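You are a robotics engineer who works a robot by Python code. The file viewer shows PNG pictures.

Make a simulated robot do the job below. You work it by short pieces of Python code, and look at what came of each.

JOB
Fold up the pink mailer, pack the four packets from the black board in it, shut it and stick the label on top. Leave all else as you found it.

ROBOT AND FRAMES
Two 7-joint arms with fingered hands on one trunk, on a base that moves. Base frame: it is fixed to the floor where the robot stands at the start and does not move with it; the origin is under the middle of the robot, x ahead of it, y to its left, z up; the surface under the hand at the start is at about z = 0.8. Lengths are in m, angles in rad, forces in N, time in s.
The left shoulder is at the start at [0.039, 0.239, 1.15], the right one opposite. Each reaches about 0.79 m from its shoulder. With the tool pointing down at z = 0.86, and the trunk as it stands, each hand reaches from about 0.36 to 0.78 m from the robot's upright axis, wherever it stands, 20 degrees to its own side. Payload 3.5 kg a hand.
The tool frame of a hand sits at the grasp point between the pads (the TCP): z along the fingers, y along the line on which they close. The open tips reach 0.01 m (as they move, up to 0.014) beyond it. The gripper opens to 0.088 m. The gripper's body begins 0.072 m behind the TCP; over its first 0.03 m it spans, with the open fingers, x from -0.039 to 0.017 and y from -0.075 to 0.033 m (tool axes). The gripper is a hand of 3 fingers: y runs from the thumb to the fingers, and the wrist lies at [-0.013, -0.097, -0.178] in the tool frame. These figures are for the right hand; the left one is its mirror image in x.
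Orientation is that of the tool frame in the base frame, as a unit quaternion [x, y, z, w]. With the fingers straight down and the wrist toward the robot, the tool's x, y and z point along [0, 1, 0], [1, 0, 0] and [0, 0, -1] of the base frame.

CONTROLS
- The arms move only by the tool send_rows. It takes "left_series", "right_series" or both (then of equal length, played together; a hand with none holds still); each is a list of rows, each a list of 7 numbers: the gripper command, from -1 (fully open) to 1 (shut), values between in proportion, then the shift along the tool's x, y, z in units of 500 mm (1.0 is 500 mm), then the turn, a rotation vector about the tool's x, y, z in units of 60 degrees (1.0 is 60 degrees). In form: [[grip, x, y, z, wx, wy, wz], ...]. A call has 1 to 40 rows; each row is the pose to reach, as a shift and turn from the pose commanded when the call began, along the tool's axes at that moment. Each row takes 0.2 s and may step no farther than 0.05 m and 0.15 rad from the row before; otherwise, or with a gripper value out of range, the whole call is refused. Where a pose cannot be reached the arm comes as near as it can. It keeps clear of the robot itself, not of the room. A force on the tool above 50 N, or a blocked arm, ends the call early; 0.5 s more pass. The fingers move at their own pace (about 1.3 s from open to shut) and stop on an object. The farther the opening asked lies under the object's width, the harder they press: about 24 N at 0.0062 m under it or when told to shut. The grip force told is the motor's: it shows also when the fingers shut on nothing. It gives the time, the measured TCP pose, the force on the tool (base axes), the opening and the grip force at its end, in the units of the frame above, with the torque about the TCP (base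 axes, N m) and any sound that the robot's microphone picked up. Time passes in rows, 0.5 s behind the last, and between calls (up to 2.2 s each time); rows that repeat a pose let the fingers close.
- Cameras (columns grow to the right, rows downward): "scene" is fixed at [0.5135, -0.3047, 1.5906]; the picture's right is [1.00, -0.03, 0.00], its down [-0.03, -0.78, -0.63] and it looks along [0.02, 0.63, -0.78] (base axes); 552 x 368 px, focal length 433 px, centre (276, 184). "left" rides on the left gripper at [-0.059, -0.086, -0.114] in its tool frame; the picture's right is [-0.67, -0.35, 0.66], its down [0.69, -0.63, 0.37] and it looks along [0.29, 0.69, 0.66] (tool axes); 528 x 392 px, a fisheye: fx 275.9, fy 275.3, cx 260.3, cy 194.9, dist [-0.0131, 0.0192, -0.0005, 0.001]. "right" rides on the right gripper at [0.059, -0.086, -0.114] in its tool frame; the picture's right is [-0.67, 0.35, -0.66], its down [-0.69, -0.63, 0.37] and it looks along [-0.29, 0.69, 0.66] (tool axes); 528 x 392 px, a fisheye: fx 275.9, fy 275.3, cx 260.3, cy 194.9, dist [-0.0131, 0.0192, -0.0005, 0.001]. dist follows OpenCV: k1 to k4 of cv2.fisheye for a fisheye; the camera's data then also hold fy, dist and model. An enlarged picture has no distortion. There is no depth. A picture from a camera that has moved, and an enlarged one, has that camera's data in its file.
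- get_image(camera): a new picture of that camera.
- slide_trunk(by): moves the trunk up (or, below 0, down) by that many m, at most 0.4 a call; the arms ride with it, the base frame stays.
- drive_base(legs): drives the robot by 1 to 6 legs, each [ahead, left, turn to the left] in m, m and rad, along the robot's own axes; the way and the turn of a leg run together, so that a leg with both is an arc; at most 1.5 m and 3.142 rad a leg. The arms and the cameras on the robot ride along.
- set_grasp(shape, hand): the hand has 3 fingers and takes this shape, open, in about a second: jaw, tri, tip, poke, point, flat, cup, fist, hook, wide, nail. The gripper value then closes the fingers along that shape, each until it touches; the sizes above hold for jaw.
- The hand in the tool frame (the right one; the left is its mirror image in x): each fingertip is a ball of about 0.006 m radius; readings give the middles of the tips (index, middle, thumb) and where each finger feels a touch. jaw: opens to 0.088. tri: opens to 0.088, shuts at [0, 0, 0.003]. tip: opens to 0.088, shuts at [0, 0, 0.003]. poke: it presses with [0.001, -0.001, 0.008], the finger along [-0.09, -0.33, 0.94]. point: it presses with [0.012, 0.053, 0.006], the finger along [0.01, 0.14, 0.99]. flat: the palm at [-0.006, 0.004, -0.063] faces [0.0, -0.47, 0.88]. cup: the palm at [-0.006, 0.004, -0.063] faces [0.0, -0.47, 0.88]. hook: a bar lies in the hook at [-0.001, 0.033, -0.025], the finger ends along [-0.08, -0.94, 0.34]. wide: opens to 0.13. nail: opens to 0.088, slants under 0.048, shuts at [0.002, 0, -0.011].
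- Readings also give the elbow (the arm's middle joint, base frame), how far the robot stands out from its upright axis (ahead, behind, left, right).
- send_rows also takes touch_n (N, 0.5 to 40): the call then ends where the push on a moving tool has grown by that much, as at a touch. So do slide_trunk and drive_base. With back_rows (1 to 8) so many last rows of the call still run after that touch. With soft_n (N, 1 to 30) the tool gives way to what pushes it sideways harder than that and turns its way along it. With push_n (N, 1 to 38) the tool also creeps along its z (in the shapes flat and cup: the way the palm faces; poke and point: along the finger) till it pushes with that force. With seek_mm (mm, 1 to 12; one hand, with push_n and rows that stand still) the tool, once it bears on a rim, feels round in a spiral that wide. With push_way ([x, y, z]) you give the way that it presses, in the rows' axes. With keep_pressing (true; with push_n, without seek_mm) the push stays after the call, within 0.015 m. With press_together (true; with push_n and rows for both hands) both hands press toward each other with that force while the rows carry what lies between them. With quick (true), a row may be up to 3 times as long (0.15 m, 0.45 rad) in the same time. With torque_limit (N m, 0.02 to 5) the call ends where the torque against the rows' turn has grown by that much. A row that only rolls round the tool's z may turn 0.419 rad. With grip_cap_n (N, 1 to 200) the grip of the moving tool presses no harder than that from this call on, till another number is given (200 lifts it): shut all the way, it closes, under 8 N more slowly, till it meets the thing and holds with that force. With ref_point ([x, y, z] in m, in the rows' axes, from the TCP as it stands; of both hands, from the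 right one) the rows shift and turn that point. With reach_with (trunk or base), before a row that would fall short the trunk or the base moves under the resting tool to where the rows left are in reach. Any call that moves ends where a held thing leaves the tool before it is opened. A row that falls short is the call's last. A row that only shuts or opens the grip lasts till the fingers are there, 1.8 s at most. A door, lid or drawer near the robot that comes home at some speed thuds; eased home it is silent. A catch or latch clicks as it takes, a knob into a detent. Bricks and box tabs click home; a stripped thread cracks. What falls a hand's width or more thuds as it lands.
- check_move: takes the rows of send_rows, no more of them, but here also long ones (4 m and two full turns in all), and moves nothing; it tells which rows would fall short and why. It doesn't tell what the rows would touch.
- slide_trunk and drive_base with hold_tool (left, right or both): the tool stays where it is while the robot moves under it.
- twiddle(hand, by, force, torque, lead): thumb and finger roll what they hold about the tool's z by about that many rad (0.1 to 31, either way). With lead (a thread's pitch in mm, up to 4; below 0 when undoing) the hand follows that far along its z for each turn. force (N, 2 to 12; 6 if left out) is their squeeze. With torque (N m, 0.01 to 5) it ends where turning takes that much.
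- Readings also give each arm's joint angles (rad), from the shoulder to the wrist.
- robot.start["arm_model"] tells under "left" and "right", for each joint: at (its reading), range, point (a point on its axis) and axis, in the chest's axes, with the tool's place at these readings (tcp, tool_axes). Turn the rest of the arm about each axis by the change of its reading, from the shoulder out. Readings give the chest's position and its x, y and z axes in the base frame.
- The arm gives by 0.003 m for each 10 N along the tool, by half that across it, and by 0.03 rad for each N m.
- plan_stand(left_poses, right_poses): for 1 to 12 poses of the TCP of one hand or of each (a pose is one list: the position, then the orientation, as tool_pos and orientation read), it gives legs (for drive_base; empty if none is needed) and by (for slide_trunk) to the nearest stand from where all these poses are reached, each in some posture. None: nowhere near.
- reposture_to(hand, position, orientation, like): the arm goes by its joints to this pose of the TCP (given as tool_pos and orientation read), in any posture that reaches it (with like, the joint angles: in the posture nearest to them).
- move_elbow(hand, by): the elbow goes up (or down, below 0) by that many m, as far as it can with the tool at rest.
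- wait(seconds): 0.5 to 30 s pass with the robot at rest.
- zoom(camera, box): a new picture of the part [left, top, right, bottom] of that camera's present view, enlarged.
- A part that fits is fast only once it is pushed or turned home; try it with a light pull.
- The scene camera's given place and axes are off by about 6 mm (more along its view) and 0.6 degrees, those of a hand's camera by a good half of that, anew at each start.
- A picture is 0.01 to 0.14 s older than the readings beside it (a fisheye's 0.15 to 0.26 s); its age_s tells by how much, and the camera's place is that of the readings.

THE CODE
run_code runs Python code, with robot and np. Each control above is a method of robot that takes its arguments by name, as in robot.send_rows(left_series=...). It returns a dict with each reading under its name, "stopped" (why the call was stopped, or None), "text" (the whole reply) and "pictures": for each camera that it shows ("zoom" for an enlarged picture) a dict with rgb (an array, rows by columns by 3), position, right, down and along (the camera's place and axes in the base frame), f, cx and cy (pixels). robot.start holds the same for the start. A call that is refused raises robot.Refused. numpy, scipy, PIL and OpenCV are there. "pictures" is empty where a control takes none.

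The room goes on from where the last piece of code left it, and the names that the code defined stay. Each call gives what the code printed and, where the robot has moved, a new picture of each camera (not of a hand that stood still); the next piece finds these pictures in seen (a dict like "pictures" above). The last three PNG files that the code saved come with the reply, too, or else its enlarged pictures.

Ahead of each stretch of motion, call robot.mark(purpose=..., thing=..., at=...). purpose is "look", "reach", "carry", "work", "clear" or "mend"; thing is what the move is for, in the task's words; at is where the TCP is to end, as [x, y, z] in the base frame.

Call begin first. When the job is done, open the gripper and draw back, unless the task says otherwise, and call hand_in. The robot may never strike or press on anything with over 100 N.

Request:
begin()

```text
The code runs in /workdir/runs/start0.
time: 0.0
left_tool_pos: [0.3065, 0.4353, 1.0113]
left_orientation: [0.708, 0.706, -0.001, 0.0]
left_force: [-0.5, 0.6, 0.2]
left_moment: [-0.01, 0.01, 0.01]
left_grip_width: 0.0876
left_gripper_force: 0.1
left_shape: jaw
left_fingertips: [[-0.004, 0.0497, 0.0019], [0.0087, 0.0493, 0.0034], [-0.0003, -0.0499, 0.001]]
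left_joint angles: [-0.738, 1.244, 1.066, 2.389, 1.822, -1.433, 0.808]
left_elbow: [-0.0612, 0.5221, 1.1195]
right_tool_pos: [0.4686, 0.0217, 1.0117]
right_orientation: [0.707, 0.707, 0.0, 0.0]
right_force: [-0.2, 0.3, 0.1]
right_moment: [0.02, -0.02, 0.02]
right_grip_width: 0.0872
right_gripper_force: 0.1
right_shape: jaw
right_fingertips: [[0.0044, 0.0491, 0.0019], [-0.009, 0.0499, 0.0033], [0.0002, -0.0504, 0.0009]]
right_joint angles: [2.384, 0.567, -1.997, 1.932, -2.066, 1.133, -1.52]
right_elbow: [0.3089, -0.2208, 1.3596]
trunk travel left (down, up): [-0.225, 0.23]
robot x, y, heading: [0.0017, 0.0004, -0.003]
stands out: [0.531, 0.23, 0.585, 0.296]
chest position: [0.0149, 0.0013, 1.148]
chest axes: [[0.9899, -0.0002, -0.1416], [0.0, 1.0, -0.0017], [0.1416, 0.0017, 0.9899]]
at 0 s; pictures: scene, right, left
```

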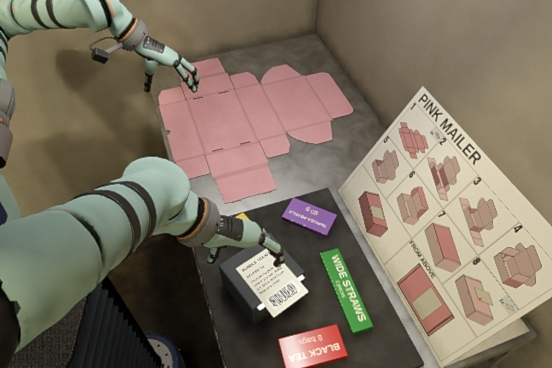

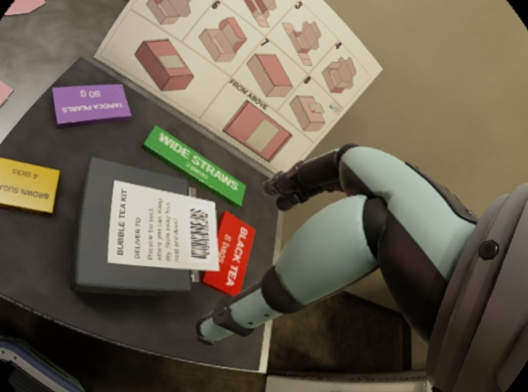

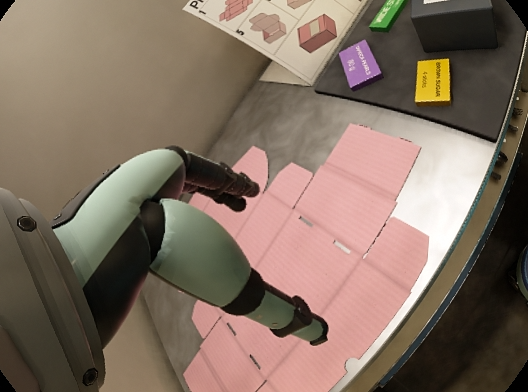

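```python
from PIL import Image
import pprint
print([k for k in robot.start.keys()])
for c,p in robot.start['pictures'].items():
    print(c,{k:v for k,v in p.items() if k!='rgb'})
pprint.pprint(robot.start['arm_model'])
z=robot.zoom(camera='scene',box=[335,80,552,368])
print(z.keys()); 
z=robot.zoom(camera='scene',box=[145,45,365,215])
z=robot.zoom(camera='scene',box=[190,180,400,368])
```

```text
['stopped', 'text', 'time', 'left_tool_pos', 'left_orientation', 'left_force', 'left_moment', 'left_grip_width', 'left_gripper_force', 'left_shape', 'left_fingertips', 'left_joint angles', 'left_elbow', 'right_tool_pos', 'right_orientation', 'right_force', 'right_moment', 'right_grip_width', 'right_gripper_force', 'right_shape', 'right_fingertips', 'right_joint angles', 'right_elbow', 'trunk travel left (down, up)', 'robot x, y, heading', 'stands out', 'chest position', 'chest axes', 'pictures', 'arm_model']
scene {'position': array([ 0.5135, -0.3047,  1.5906]), 'right': array([ 0.9995, -0.0328,  0.    ]), 'down': array([-0.0255, -0.7755, -0.6309]), 'along': array([ 0.0207,  0.6305, -0.7759]), 'f': 432.8, 'cx': 276.0, 'cy': 184.0, 'age_s': 0.029}
right {'position': array([0.3832, 0.08  , 1.1247]), 'right': array([ 0.3463, -0.6713,  0.6554]), 'down': array([-0.6314, -0.6834, -0.3663]), 'along': array([ 0.6938, -0.287 , -0.6606]), 'f': 275.9, 'cx': 260.3, 'cy': 194.9, 'fy': 275.3, 'dist': array([-0.0131,  0.0192, -0.0005,  0.001 ]), 'model': 'fisheye', 'age_s': 0.204}
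left {'position': array([0.2205, 0.3754, 1.1247]), 'right': array([-0.3509, -0.6698, -0.6544]), 'down': array([-0.6299,  0.6859, -0.3643]), 'along': array([ 0.6929,  0.2844, -0.6627]), 'f': 275.9, 'cx': 260.3, 'cy': 194.9, 'fy': 275.3, 'dist': array([-0.0131,  0.0192, -0.0005,  0.001 ]), 'model': 'fisheye', 'age_s': 0.198}
{'left': {'at': [-0.73827,
                 1.24355,
                 1.06552,
                 2.38883,
                 1.8216,
                 -1.43274,
                 0.80791],
          'axis': [[0.0008, -0.9548, -0.2972],
                   [0.7408, 0.2002, -0.6412],
                   [0.3949, -0.902, 0.1746],
                   [0.3852, -0.01, -0.9228],
                   [-0.8584, 0.3632, -0.3623],
                   [-0.7963, -0.5977, -0.093],
                   [-0.7095, -0.0012, 0.7047]],
          'point': [[0.0376, 0.171, 0.0013],
                    [0.0242, 0.2369, 0.0063],
                    [-0.0115, 0.3183, -0.0095],
                    [-0.0706, 0.5209, -0.0364],
                    [0.0177, 0.5146, 0.0006],
                    [0.1846, 0.444, 0.071],
                    [0.2236, 0.4441, 0.0322]],
          'range': [[-1.15192, 2.96706],
                    [-0.40143, 2.56563],
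                    [-2.56563, 2.56563],
                    [0.03491, 2.51327],
                    [-2.86234, 2.86234],
                    [-2.86234, 2.86234],
                    [-3.00197, 3.00197]],
          'slides': [False, False, False, False, False, False, False],
          'tcp': [0.3058, 0.4316, -0.0912],
          'tool_axes': [[0.0006, 1.0, 0.0023],
                        [0.9898, -0.0009, 0.1425],
                        [0.1425, 0.0022, -0.9898]]},
 'right': {'at': [2.38429,
                  0.56636,
                  -1.99578,
                  1.93243,
                  -2.06577,
                  1.13254,
                  -1.51948],
           'axis': [[-0.0003, -0.9558, 0.2939],
                    [0.7279, -0.2017, -0.6553],
                    [0.6614, -0.0455, 0.7487],
                    [-0.5886, 0.5872, 0.5556],
                    [0.2009, 0.772, -0.6031],
                    [-0.2542, -0.0408, -0.9663],
                    [0.7098, 0.0013, -0.7044]],
           'point': [[0.0377, -0.175, 0.0007],
                     [0.0514, -0.2323, 0.0334],
                     [0.1111, -0.2364, 0.1011],
                     [0.2639, -0.2226, 0.2484],
                     [0.3049, -0.145, 0.2098],
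                     [0.344, 0.0051, 0.0926],
                     [0.383, 0.0051, 0.0538]],
           'range': [[-1.15192, 2.96706],
                     [-0.40143, 2.56563],
                     [-2.56563, 2.56563],
                     [0.03491, 2.51327],
                     [-2.86234, 2.86234],
                     [-2.86234, 2.86234],
                     [-3.00197, 3.00197]],
           'slides': [False, False, False, False, False, False, False],
           'tcp': [0.4653, 0.0181, -0.0695],
           'tool_axes': [[0.0015, 1.0, 0.0033],
                         [0.9897, -0.002, 0.143],
                         [0.143, 0.0031, -0.9897]]}}
dict_keys(['stopped', 'text', '1.28 times; it has an f, cx and cy of its own', 'pictures'])
at 0 s; pictures: 002_zoom.png, 003_zoom.png, 004_zoom.png
```

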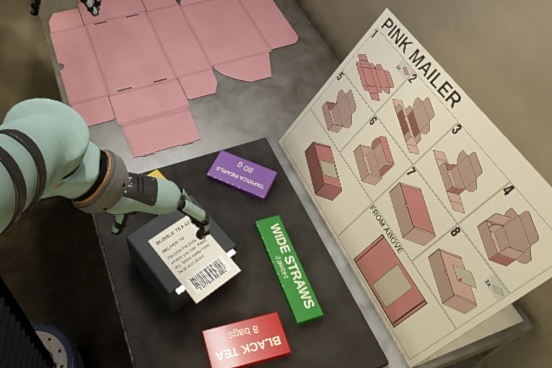

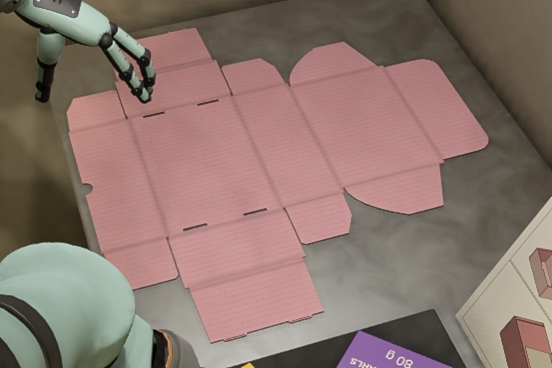

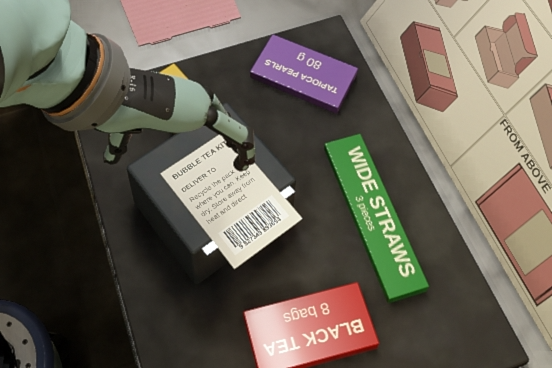

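```python
import cv2
def Z(cam,box):
    return robot.zoom(camera=cam,box=box)['pictures']['zoom']
def proj(c,P):
    P=np.atleast_2d(np.array(P,float)); d=P-c['position']
    x=d@c['right'];y=d@c['down'];z=d@c['along']
    if c.get('model')=='fisheye':
        r=np.hypot(x,y); th=np.arctan2(r,z); k=c['dist']
        td=th*(1+k[0]*th**2+k[1]*th**4+k[2]*th**6+k[3]*th**8)
        s=td/np.maximum(r,1e-9)
        return np.stack([c['cx']+c['f']*x*s,c['cy']+c['fy']*y*s],1)
    return np.stack([c['cx']+c['f']*x/z,c['cy']+c.get('fy',c['f'])*y/z],1)
def ray(c,u,v):
    x=(u-c['cx'])/c['f']; y=(v-c['cy'])/c.get('fy',c['f'])
    if c.get('model')=='fisheye':
        td=np.hypot(x,y); th=td; k=c['dist']
        for i in range(20):
            th=th-(th*(1+k[0]*th**2+k[1]*th**4+k[2]*th**6+k[3]*th**8)-td)/(1+3*k[0]*th**2+5*k[1]*th**4+7*k[2]*th**6+9*k[3]*th**8)
        s=np.sin(th)/max(td,1e-9); d=c['right']*x*s+c['down']*y*s+c['along']*np.cos(th)
    else: d=c['right']*x+c['down']*y+c['along']
    return d/np.linalg.norm(d)
def onz(c,u,v,z):
    d=ray(c,u,v); return c['position']+d*(z-c['position'][2])/d[2]
def tri(obs):
    A=np.zeros((3,3));b=np.zeros(3)
    for c,u,v in obs:
        d=ray(c,u,v);M=np.eye(3)-np.outer(d,d);A+=M;b+=M@c['position']
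    P=np.linalg.solve(A,b)
    return P,[float(np.linalg.norm(np.cross(ray(c,u,v),P-c['position']))) for c,u,v in obs]
def save(a,n): Image.fromarray(np.ascontiguousarray(a)).save(n)
tiles=[]
for b in [[370,85,490,165],[345,140,465,220],[430,150,550,230],[380,200,500,280],[432,220,552,300],[390,255,510,335]]:
    tiles.append(Z('scene',b)['rgb'])
print([t.shape for t in tiles])
save(np.vstack([np.hstack(tiles[:2]),np.hstack(tiles[2:4]),np.hstack(tiles[4:])]),'sheet.png')
```

```text
[(368, 552, 3), (368, 552, 3), (368, 552, 3), (368, 552, 3), (368, 552, 3), (368, 552, 3)]
at 0 s; pictures: sheet.png
```

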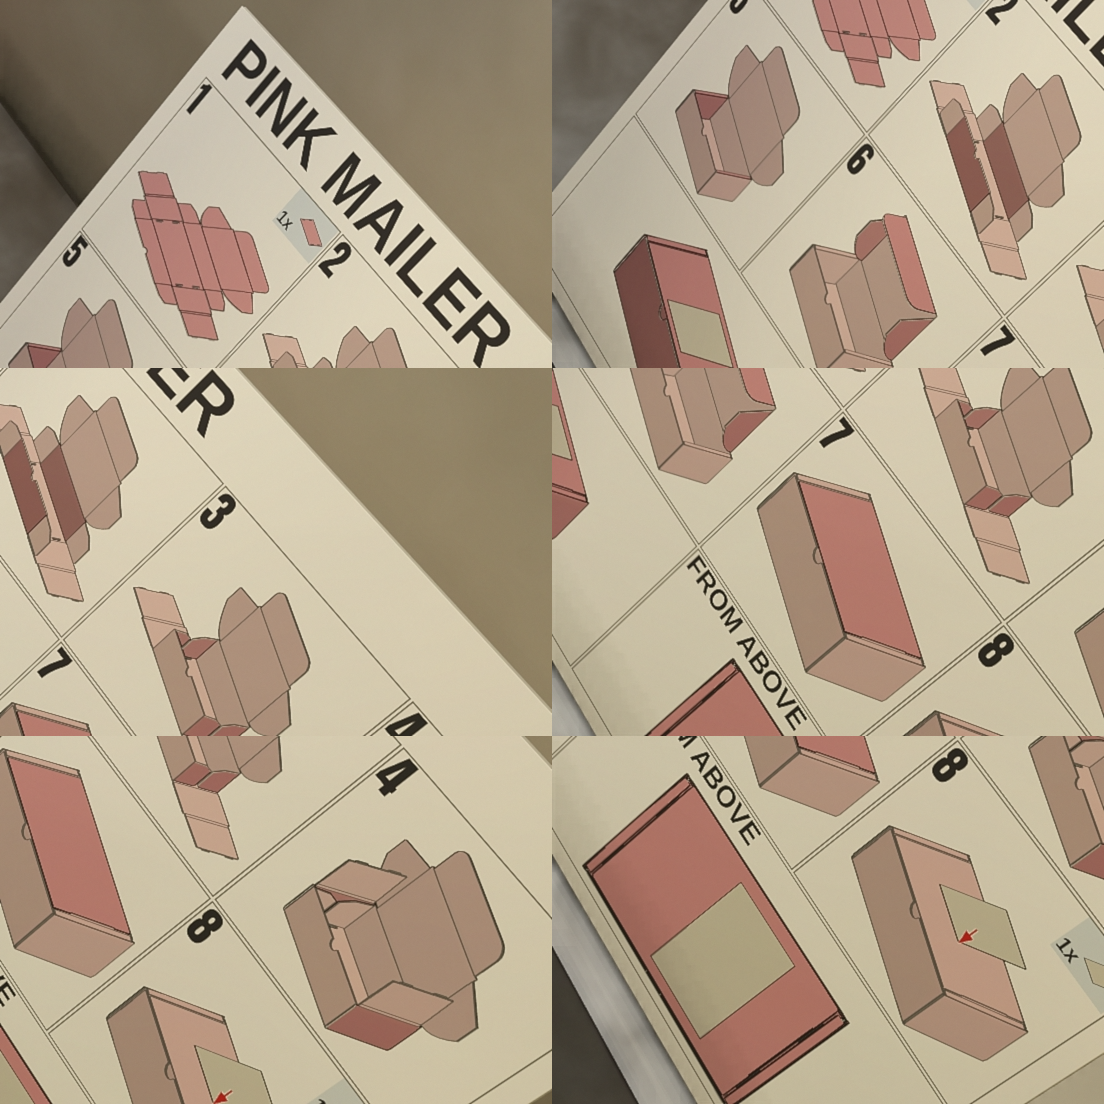

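```python
def mosaic(cam,box,s=4):
    # mosaic of enlarged tiles (scene only), returns camera dict
    base=robot.start['pictures']['scene']
    l,t,r,b=box; W=int((r-l)*s);H=int((b-t)*s)
    out=np.zeros((H,W,3),np.float32); wt=np.zeros((H,W),np.float32)
    c=dict(base); c['f']=base['f']*s; c['cx']=(base['cx']-l)*s; c['cy']=(base['cy']-t)*s
    tw=552/s; th=368/s
    xs=np.linspace(l,r-tw,max(1,int(np.ceil((r-l-tw)/(tw*0.9)))+1)); ys=np.linspace(t,b-th,max(1,int(np.ceil((b-t-th)/(th*0.9)))+1))
    for x in xs:
        for y in ys:
            z=Z('scene',[float(x),float(y),float(x+tw),float(y+th)])
            Kz=np.array([[z['f'],0,z['cx']],[0,z['f'],z['cy']],[0,0,1]]); Kc=np.array([[c['f'],0,c['cx']],[0,c['f'],c['cy']],[0,0,1]])
            Rz=np.array([z['right'],z['down'],z['along']]);Rc=np.array([c['right'],c['down'],c['along']])
            Hm=Kc@Rc@np.linalg.inv(Rz)@np.linalg.inv(Kz)
            m=np.zeros(z['rgb'].shape[:2],np.float32); m[2:-2,2:-2]=1
            w=cv2.warpPerspective(m,Hm,(W,H))
            out+=cv2.warpPerspective(z['rgb'].astype(np.float32),Hm,(W,H))*w[...,None]; wt+=w
    c['rgb']=(out/np.maximum(wt,1e-3)[...,None]).clip(0,255).astype(np.uint8)
    return c
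M0=mosaic('scene',[138,0,552,368],4)
print(M0['rgb'].shape)
z=Z('scene',[370,85,490,165]); print({k:v for k,v in z.items() if k!='rgb'})
src=np.float32([[422-138,86],[338-138,190],[441-138,366],[575-138,262]])*4
Hs=cv2.getPerspectiveTransform(src,np.float32([[0,0],[0,1000],[1400,1000],[1400,0]]))
save(cv2.warpPerspective(M0['rgb'],Hs,(1400,1000)),'sheet.png')
def ortho(c,x0,x1,y0,y1,z,res=0.0005,grid=0.05):
    # image up = +x, image left = +y
    xs=np.arange(x1,x0,-res); ys=np.arange(y1,y0,-res)
    X,Y=np.meshgrid(xs,ys,indexing='ij')
    uv=proj(c,np.stack([X.ravel(),Y.ravel(),np.full(X.size,z)],1)).astype(np.float32)
    im=cv2.remap(c['rgb'],uv[:,0].reshape(X.shape),uv[:,1].reshape(X.shape),cv2.INTER_CUBIC)
    if grid:
        for gx in np.arange(np.ceil(x0/grid)*grid,x1,grid):
            r=int(round((x1-gx)/res)); cv2.putText(im,'%.2f'%gx,(2,r),0,0.45,(255,255,0),1)
            for gy in np.arange(np.ceil(y0/grid)*grid,y1,grid):
                q=int(round((y1-gy)/res)); cv2.drawMarker(im,(q,r),(0,255,255),cv2.MARKER_CROSS,7,1)
        for gy in np.arange(np.ceil(y0/grid)*grid,y1,grid):
            q=int(round((y1-gy)/res)); cv2.putText(im,'%.2f'%gy,(q-15,12),0,0.45,(255,255,0),1)
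    return im
save(ortho(M0,0.2,0.85,-0.2,0.9,0.8,0.0008),'top.png')
```

```text
(1472, 1656, 3)
{'position': array([ 0.5135, -0.3047,  1.5906]), 'right': array([ 0.9995, -0.0328,  0.    ]), 'down': array([-0.0255, -0.7755, -0.6309]), 'along': array([ 0.0207,  0.6305, -0.7759]), 'f': 1991.0, 'cx': -432.4, 'cy': 455.4, 'age_s': 0.029}
at 0 s; pictures: sheet.png, top.png
```

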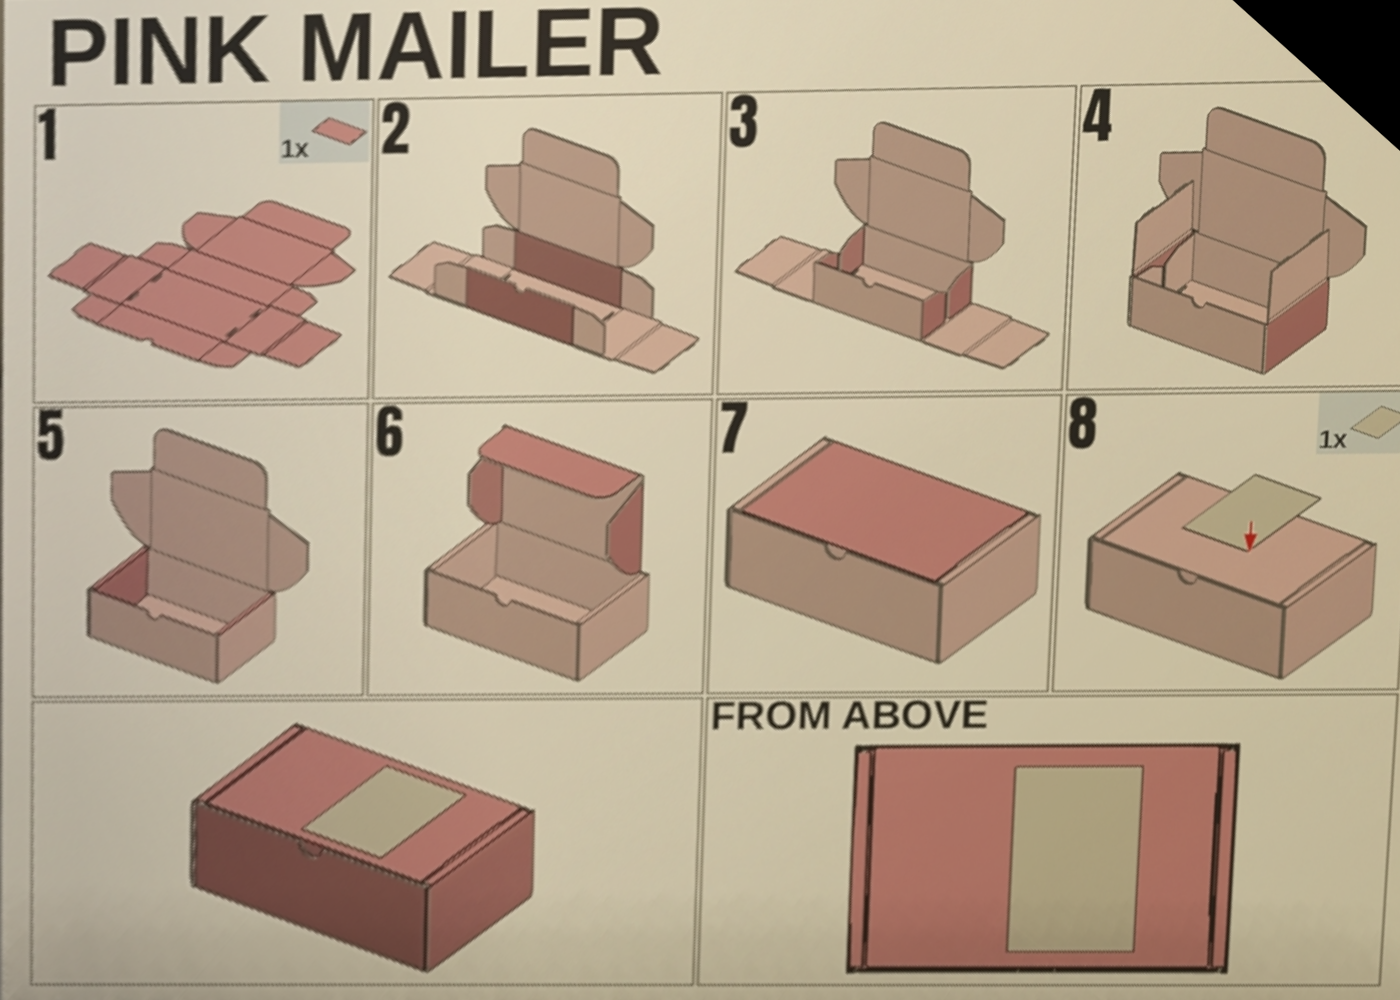

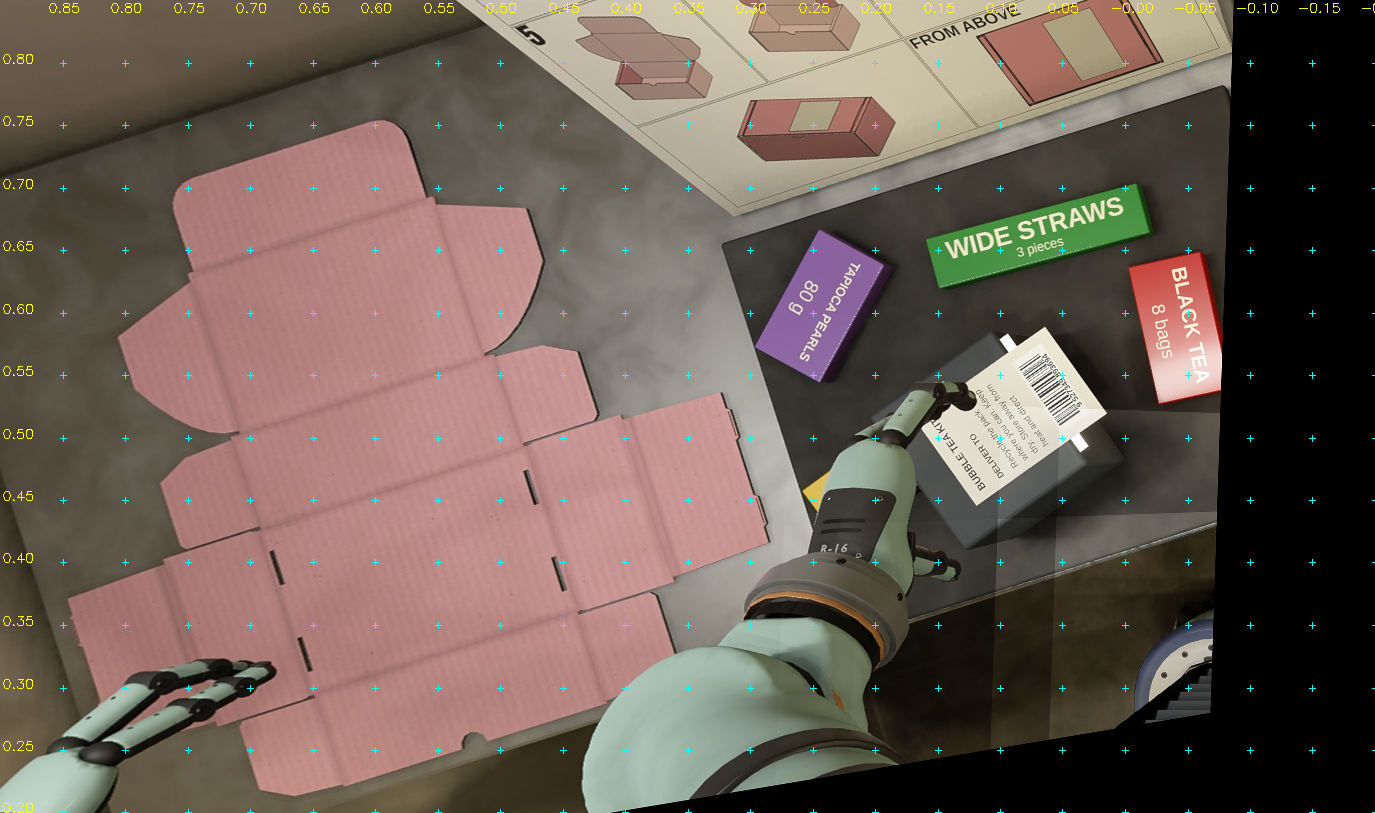

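```python
MB=mosaic('scene',[150,50,365,210],6)
save(MB['rgb'],'a.png')
L0=robot.start['pictures']['left']
tiles=[]
for b in [[280,110,440,230],[330,190,490,310],[280,270,440,390],[170,270,330,390]]:
    tiles.append(Z('left',b))
print([t['rgb'].shape for t in tiles])
LT=tiles
save(np.vstack([np.hstack([t['rgb'] for t in tiles[:2]]),np.hstack([t['rgb'] for t in tiles[2:4]])]),'b.png')
save(ortho(L0,0.15,0.85,-0.1,0.9,0.8,0.0008),'c.png')
```

```text
[(528, 528, 3), (528, 528, 3), (528, 528, 3), (528, 528, 3)]
at 0 s; pictures: a.png, b.png, c.png
```

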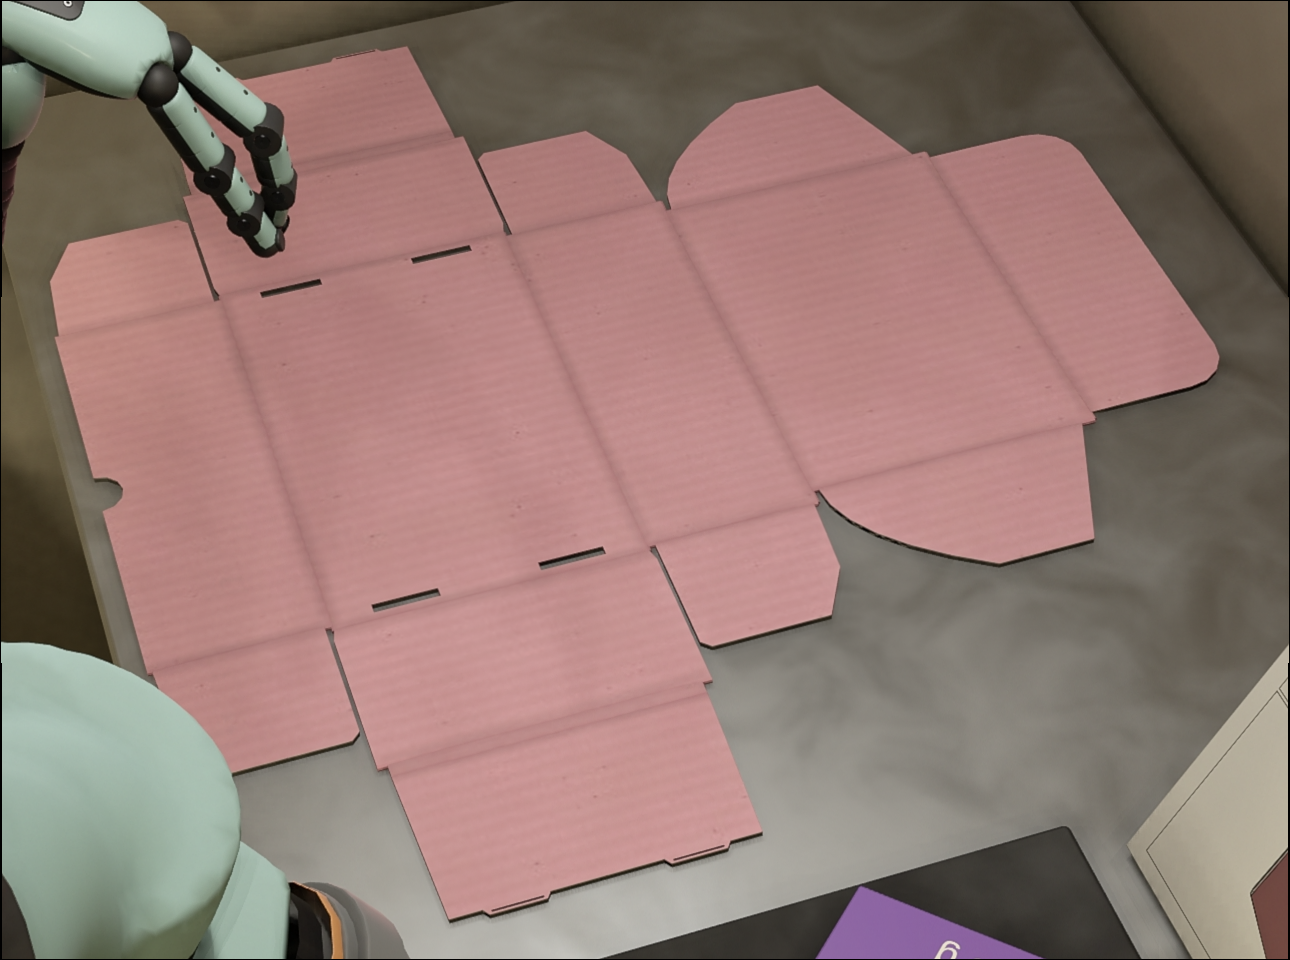

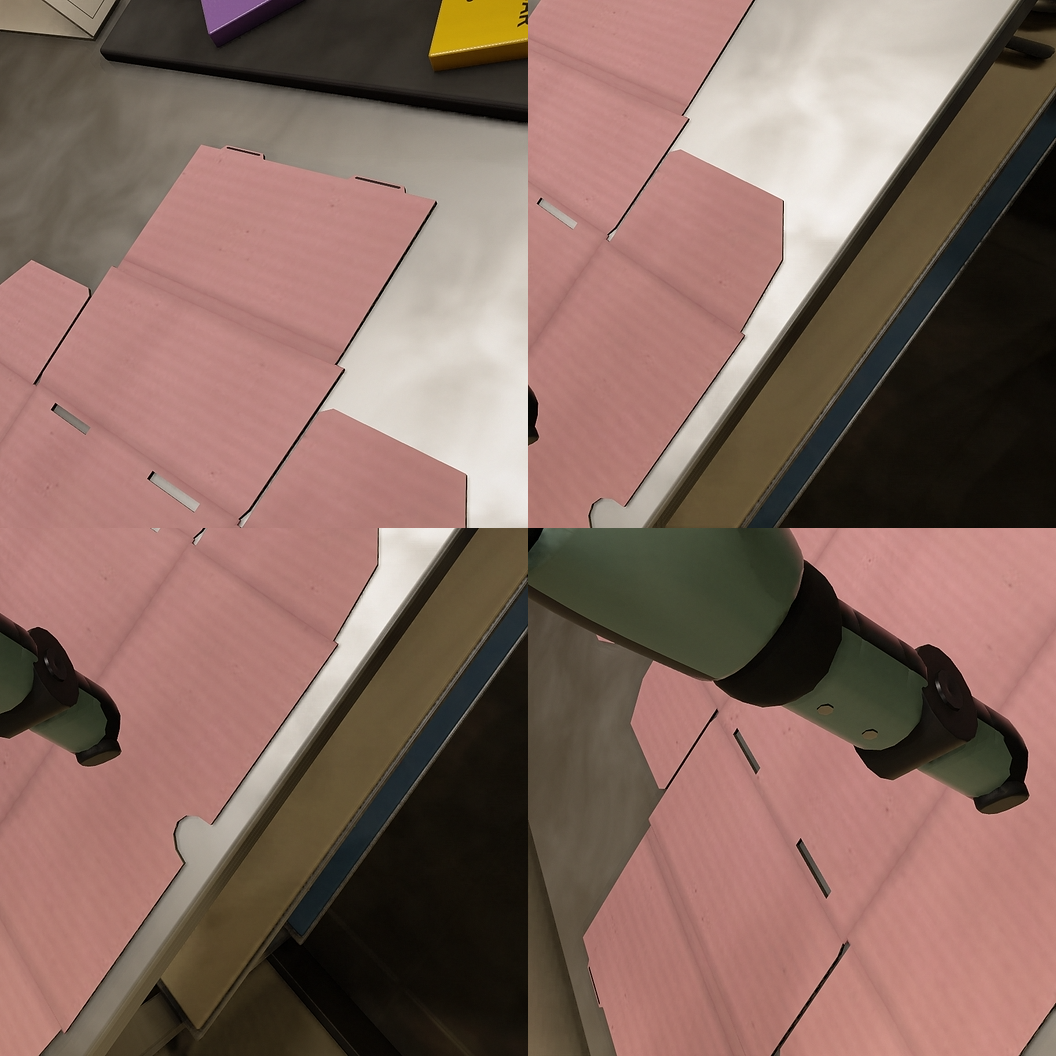

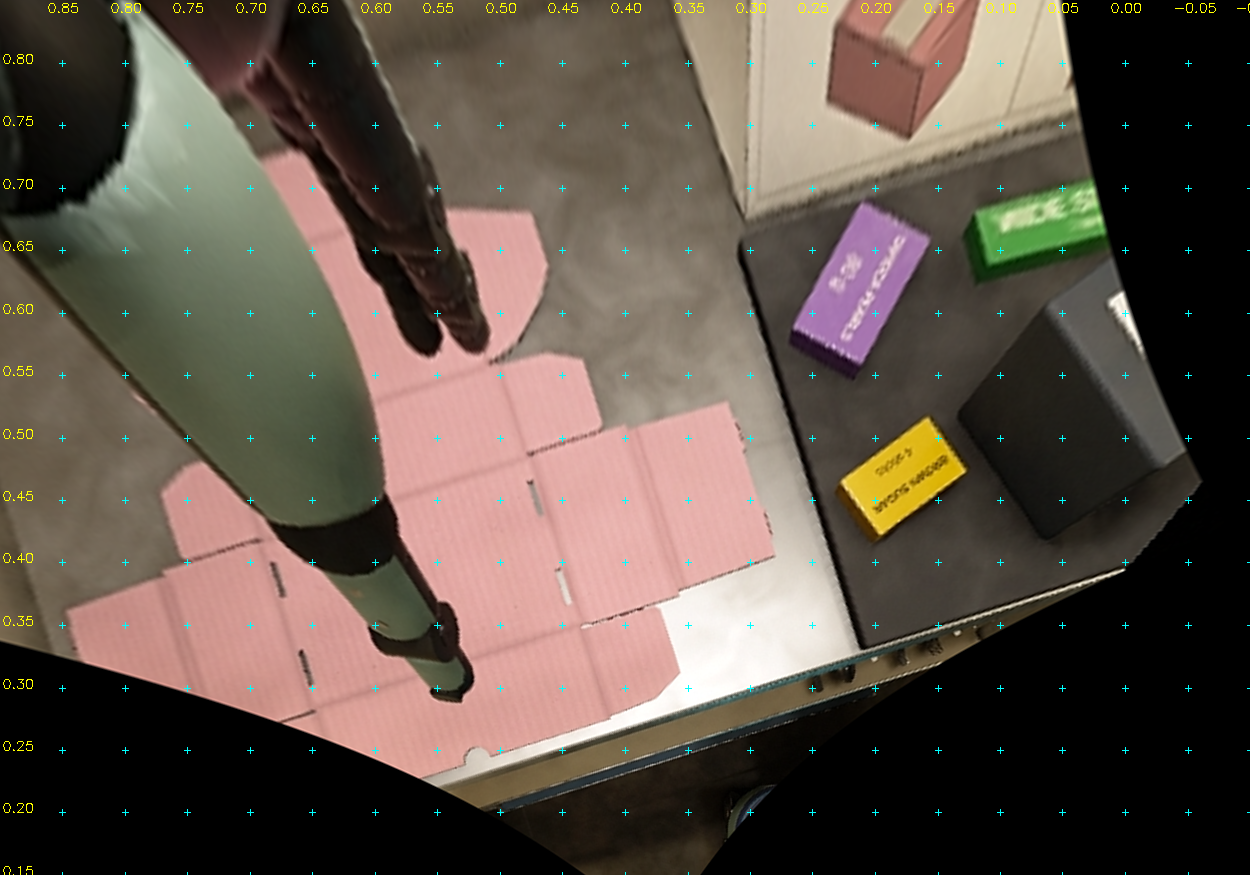

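```python
import time
np.set_printoptions(precision=4,suppress=True,linewidth=150)
pts={
'Rin_back':((762,832),0,(201,145)),
'Rin_front':((449,919),0,(436,202)),
'Rout_back':((712,682),0,(111,266)),
'Rout_front':((378,769),0,(344,369)),
'earRB_tip':((832,615),0,(31,261)),
'baseRB':((652,547),0,(37,385)),
'baseRF':((329,629),1,(80,238)),
'frontR':((148,673),1,(216,335)),
'notchR':((104,512),2,(213,296)),
'notchL':((94,479),2,(184,335)),
'frontL':((55,337),2,(62,503)),
'baseLF':((216,299),3,(319,414)),
'baseLB':((509,234),3,(189,182)),
'Lout_back':((464,138),3,(121,296)),
'Lin_back':((408,47),3,(55,410)),
}
for k,(a,i,b) in pts.items():
    P,e=tri([(MB,*a),(LT[i],*b)]); print(k,P,np.round(e,4),onz(MB,*a,0.802),onz(LT[i],*b,0.802))
```

```text
Rin_back [0.5336 0.3208 0.7979] [0.0045 0.0045] [0.5364 0.322  0.802 ] [0.5248 0.3192 0.802 ]
Rin_front [0.4116 0.2828 0.7975] [0.0061 0.0061] [0.4168 0.284  0.802 ] [0.4032 0.2814 0.802 ]
Rout_back [0.5168 0.4028 0.7953] [0.0035 0.0035] [0.5187 0.4007 0.802 ] [0.5072 0.4    0.802 ]
Rout_front [0.3803 0.3598 0.7952] [0.0058 0.0058] [0.3856 0.3589 0.802 ] [0.3718 0.3571 0.802 ]
earRB_tip [0.5681 0.4382 0.7956] [0.0034 0.0034] [0.5695 0.4364 0.802 ] [0.5576 0.4346 0.802 ]
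baseRB [0.4927 0.4824 0.793 ] [0.0041 0.0041] [0.4949 0.4785 0.802 ] [0.4814 0.4763 0.802 ]
baseRF [0.3558 0.4384 0.7934] [0.0053 0.0053] [0.3609 0.4353 0.802 ] [0.3478 0.4336 0.802 ]
frontR [0.2815 0.4159 0.7943] [0.0064 0.0064] [0.2888 0.4131 0.802 ] [0.2745 0.4118 0.802 ]
notchR [0.2506 0.5145 0.7901] [0.0065 0.0065] [0.2591 0.5074 0.802 ] [0.2443 0.5057 0.802 ]
notchL [0.2434 0.538  0.7879] [0.0059 0.0059] [0.2522 0.528  0.802 ] [0.2379 0.5275 0.802 ]
frontL [0.2113 0.6452 0.7786] [0.0045 0.0045] [0.2224 0.6224 0.802 ] [0.209  0.6232 0.802 ]
baseLF [0.2867 0.6676 0.781 ] [0.0033 0.0033] [0.2936 0.6468 0.802 ] [0.2807 0.6463 0.802 ]
baseLB [0.4265 0.7057 0.7872] [0.0018 0.0018] [0.4284 0.6898 0.802 ] [0.4163 0.6889 0.802 ]
Lout_back [0.4009 0.796  0.7783] [0.0007 0.0007] [0.4042 0.7651 0.802 ] [0.3881 0.7662 0.802 ]
Lin_back [0.3685 0.8749 0.7795] [0. 0.] [0.3725 0.8422 0.802 ] [0.3589 0.8423 0.802 ]
at 0 s; pictures: none, as the robot has not moved
```

```python
RT=[Z('right',b) for b in [[60,145,240,325],[160,170,270,300],[0,60,150,220],[135,110,265,240]]]
save(np.vstack([np.hstack([t['rgb'] for t in RT[:2]]),np.hstack([t['rgb'] for t in RT[2:4]])]),'b.png')
MK=mosaic('scene',[195,185,395,368],6)
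save(MK['rgb'],'a.png')
LT2=[Z('left',b) for b in [[400,0,510,100],[330,20,460,130],[440,100,528,220],[400,250,528,392]]]
save(np.vstack([np.hstack([t['rgb'] for t in LT2[:2]]),np.hstack([t['rgb'] for t in LT2[2:4]])]),'c.png')
```

```text
at 0 s; pictures: b.png, a.png, c.png
```

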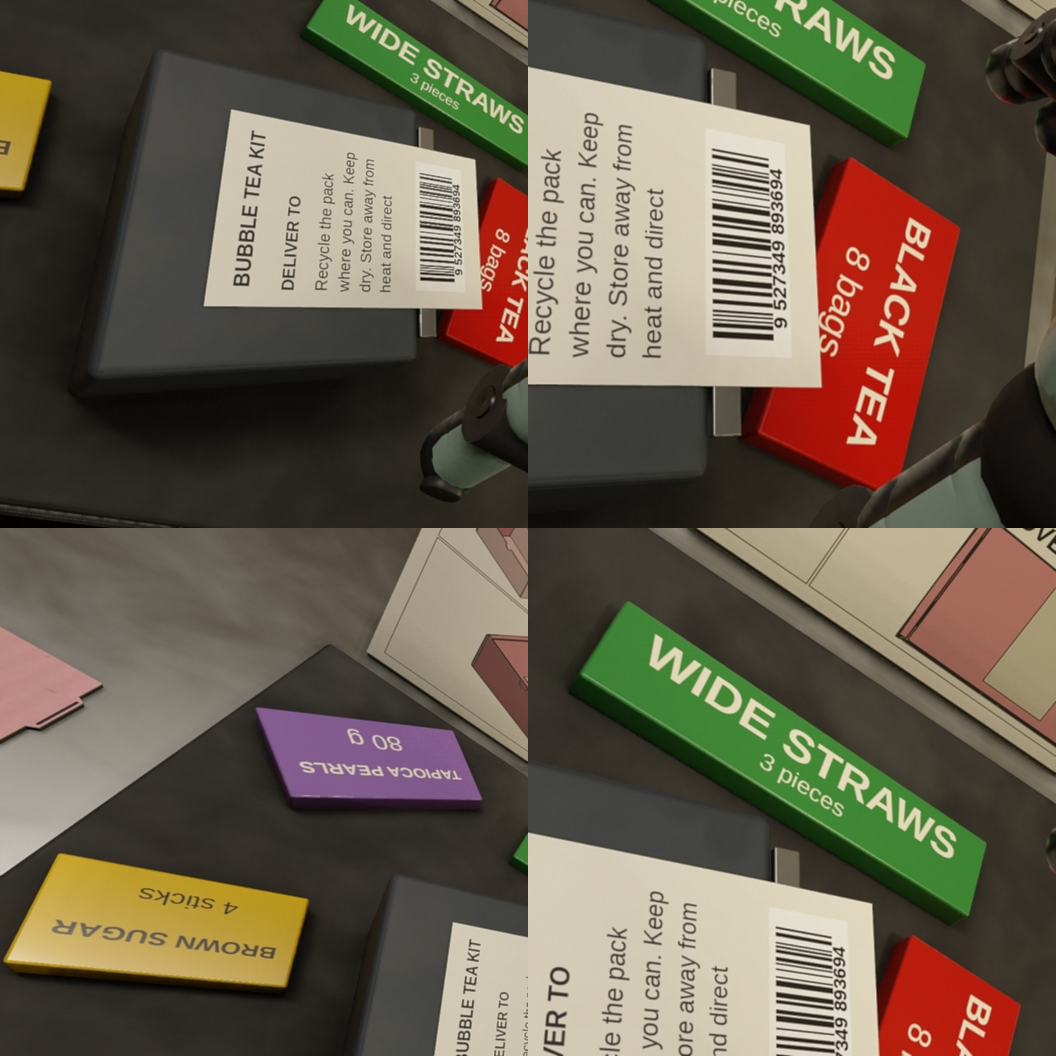

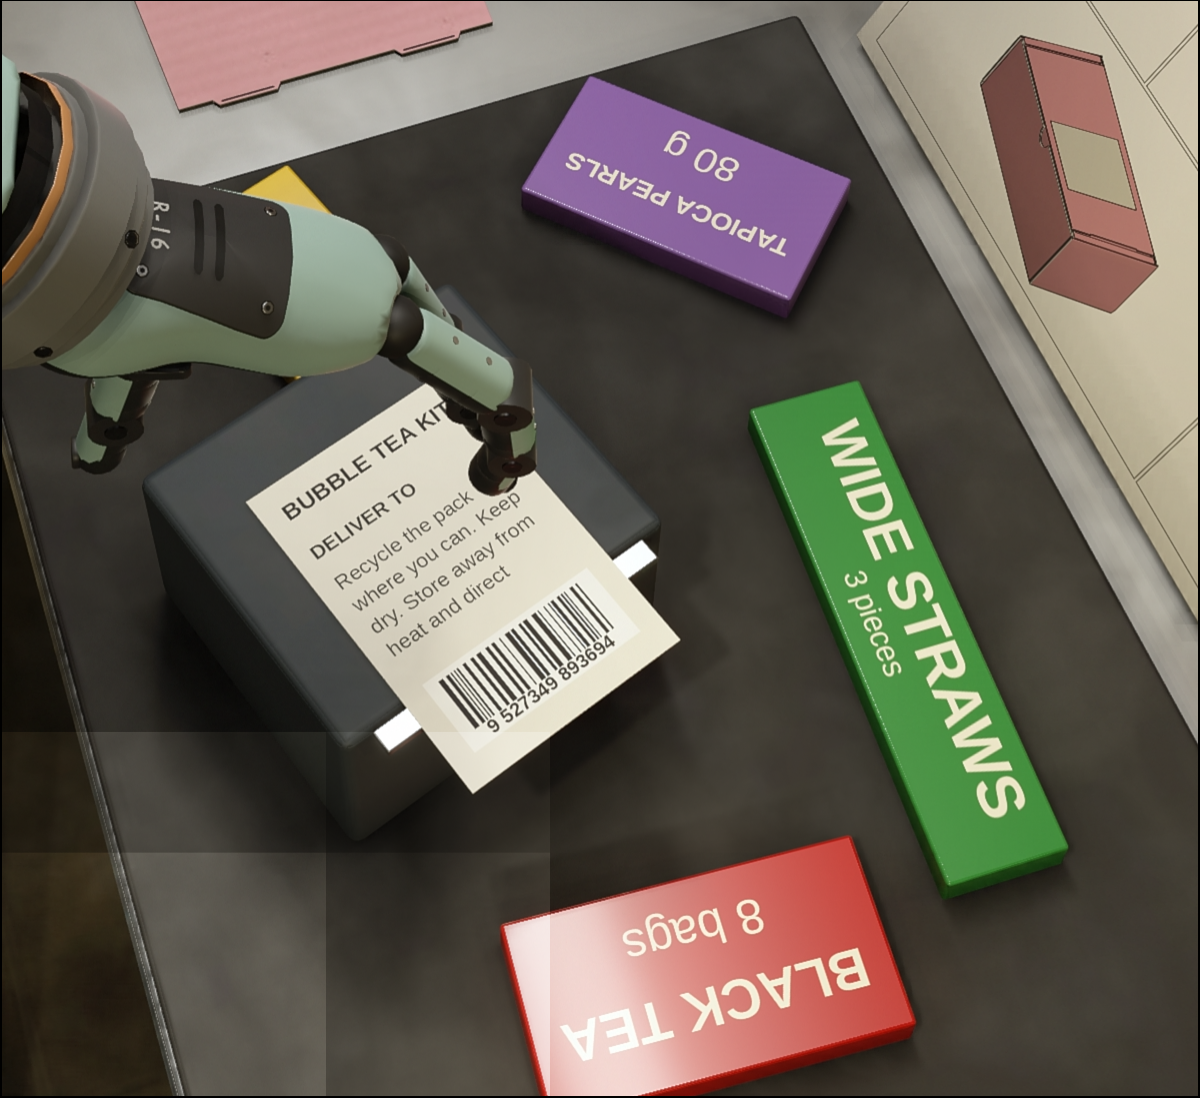

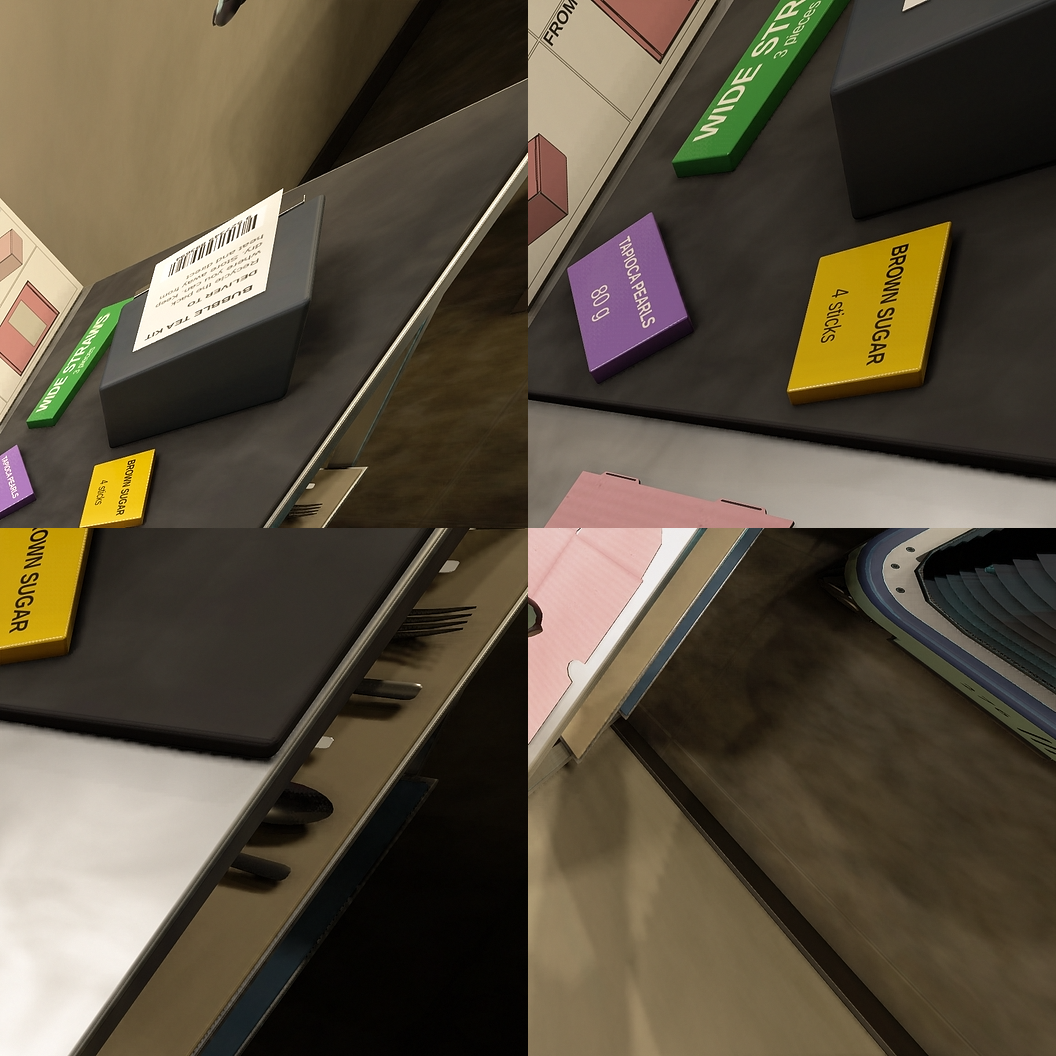

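```python
th0=np.radians(17.9); U=np.array([np.cos(th0),np.sin(th0),0]); V=np.array([-np.sin(th0),np.cos(th0),0])
def uv(P): P=np.array(P); return np.array([P@U,P@V,P[2]])
for p in [(100,190),(250,350),(420,527)]:
    print('floor',uv(onz(LT2[3],*p,0)))
for p in [(45,97),(510,0),(10,290),(110,660),(1072,3),(1288,295)]:
    print('table',uv(onz(MB,*p,0.8)))
save(np.hstack([Z('scene',[130,20,220,100])['rgb'][:368],Z('scene',[0,0,200,133])['rgb']]),'a.png')
t=[Z('left',b)['rgb'] for b in [[285,295,345,355],[205,160,270,225]]]+[Z('right',b)['rgb'] for b in [[185,300,245,360],[255,160,320,225]]]
save(np.vstack([np.hstack(t[:2]),np.hstack(t[2:])]),'b.png')
save(np.hstack([Z('scene',[0,0,552,368])['rgb'],Z('scene',[100,0,330,120])['rgb']]),'c.png')
```

```text
floor [0.3851 0.7138 0.    ]
floor [0.0672 0.7074 0.    ]
floor [-0.1228  0.6987  0.    ]
table [0.4308 0.7105 0.8   ]
table [0.675  0.7121 0.8   ]
table [0.3891 0.5667 0.8   ]
table [0.3885 0.3187 0.8   ]
table [0.9513 0.6099 0.8   ]
table [0.9498 0.3612 0.8   ]
at 0 s; pictures: a.png, b.png, c.png
```

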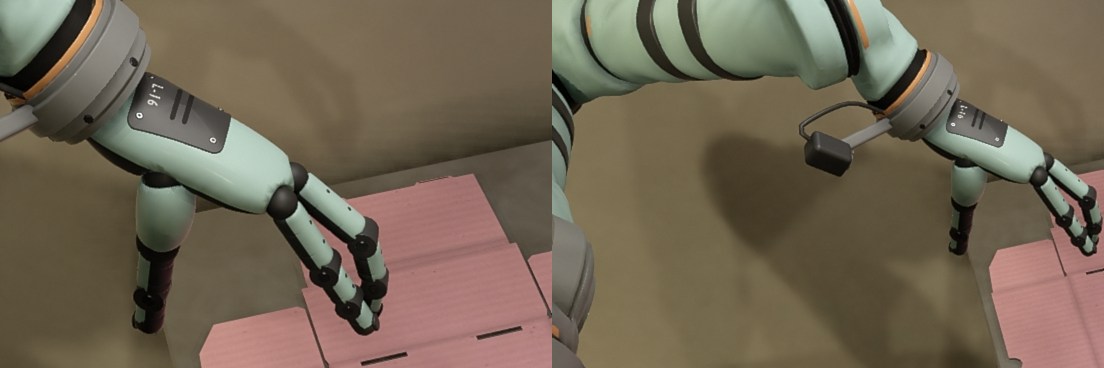

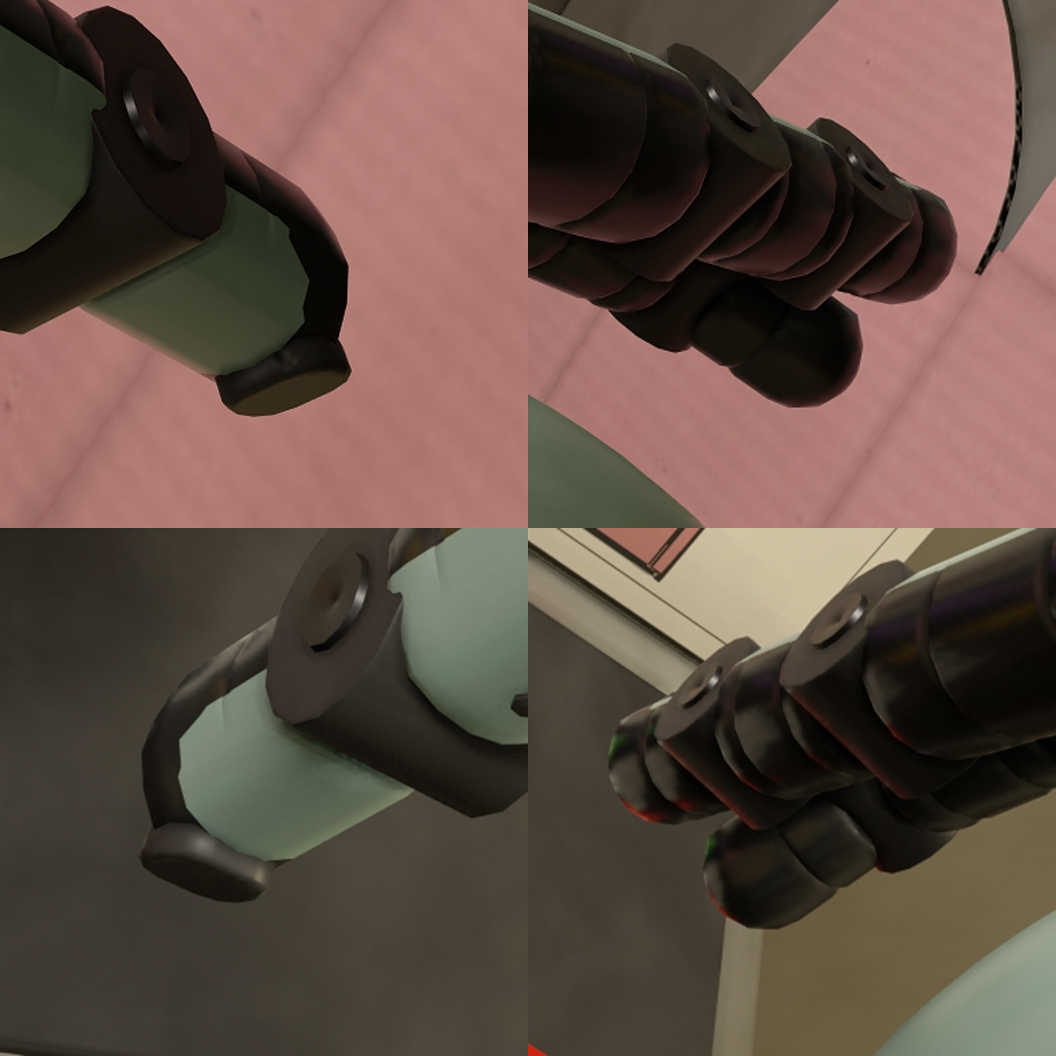

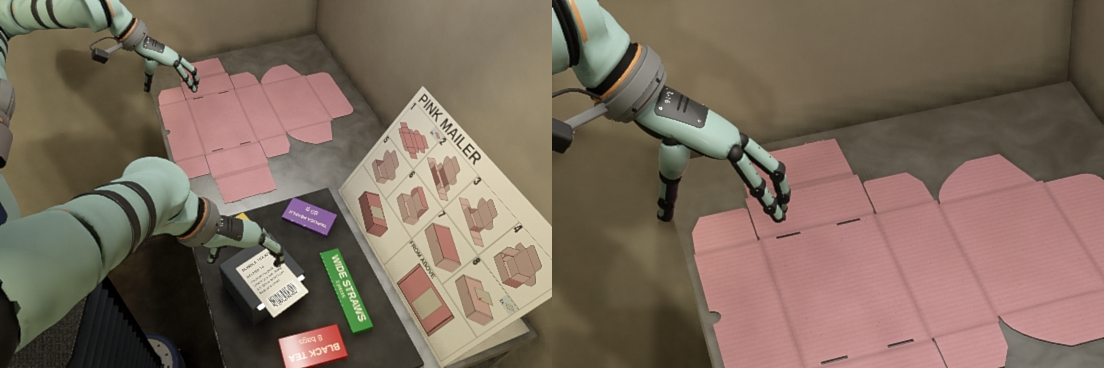

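```python
from scipy.spatial.transform import Rotation as Rot
from scipy.optimize import least_squares
S=dict(robot.start)
def pose(h,s=None):
    s=s or S
    return np.array(s[h+'_tool_pos'],float),Rot.from_quat(s[h+'_orientation']).as_matrix()
def tips(h,s=None):
    s=s or S
    p,R=pose(h,s); return p+np.array(s[h+'_fingertips'])@R.T
def overlay(c,Ps,r=0.006,col=(0,255,0),im=None):
    im=c['rgb'].copy() if im is None else im
    for P in Ps:
        q=proj(c,P)[0]; d=np.linalg.norm(P-c['position'])
        cv2.circle(im,(int(q[0]*16),int(q[1]*16)),int(16*r*c['f']/d),col,1,cv2.LINE_AA,4)
    return im
zs=[Z('scene',[135,55,207,103]),Z('scene',[200,228,296,292])]
zl=[Z('left',b) for b in [[285,295,345,355],[205,160,270,225]]]; zr=[Z('right',b) for b in [[185,300,245,360],[255,160,320,225]]]
a=np.hstack([overlay(zs[0],tips('left')),overlay(zs[1],tips('right'))])
save(cv2.resize(a,None,fx=1.4,fy=1.4,interpolation=cv2.INTER_CUBIC),'a.png')
t=[overlay(z,tips('left')) for z in zl]+[overlay(z,tips('right')) for z in zr]
save(np.vstack([np.hstack(t[:2]),np.hstack(t[2:])]),'b.png')
r=robot.check_move(right_series=[[-1,0.3,0,0,0,0,0]]); print(r)
```

```text
{'stopped': None, 'text': 'every row is in reach\nright fingertips at the last pose, as now bent (base frame): [[0.515, 0.176, 1.011], [0.516, 0.161, 1.01], [0.416, 0.171, 1.012]]', 'every row is in reach': '', 'right fingertips at the last pose, as now bent (base frame)': [[0.515, 0.176, 1.011], [0.516, 0.161, 1.01], [0.416, 0.171, 1.012]], 'pictures': {}}
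at 0 s; pictures: scene, a.png, b.png
```

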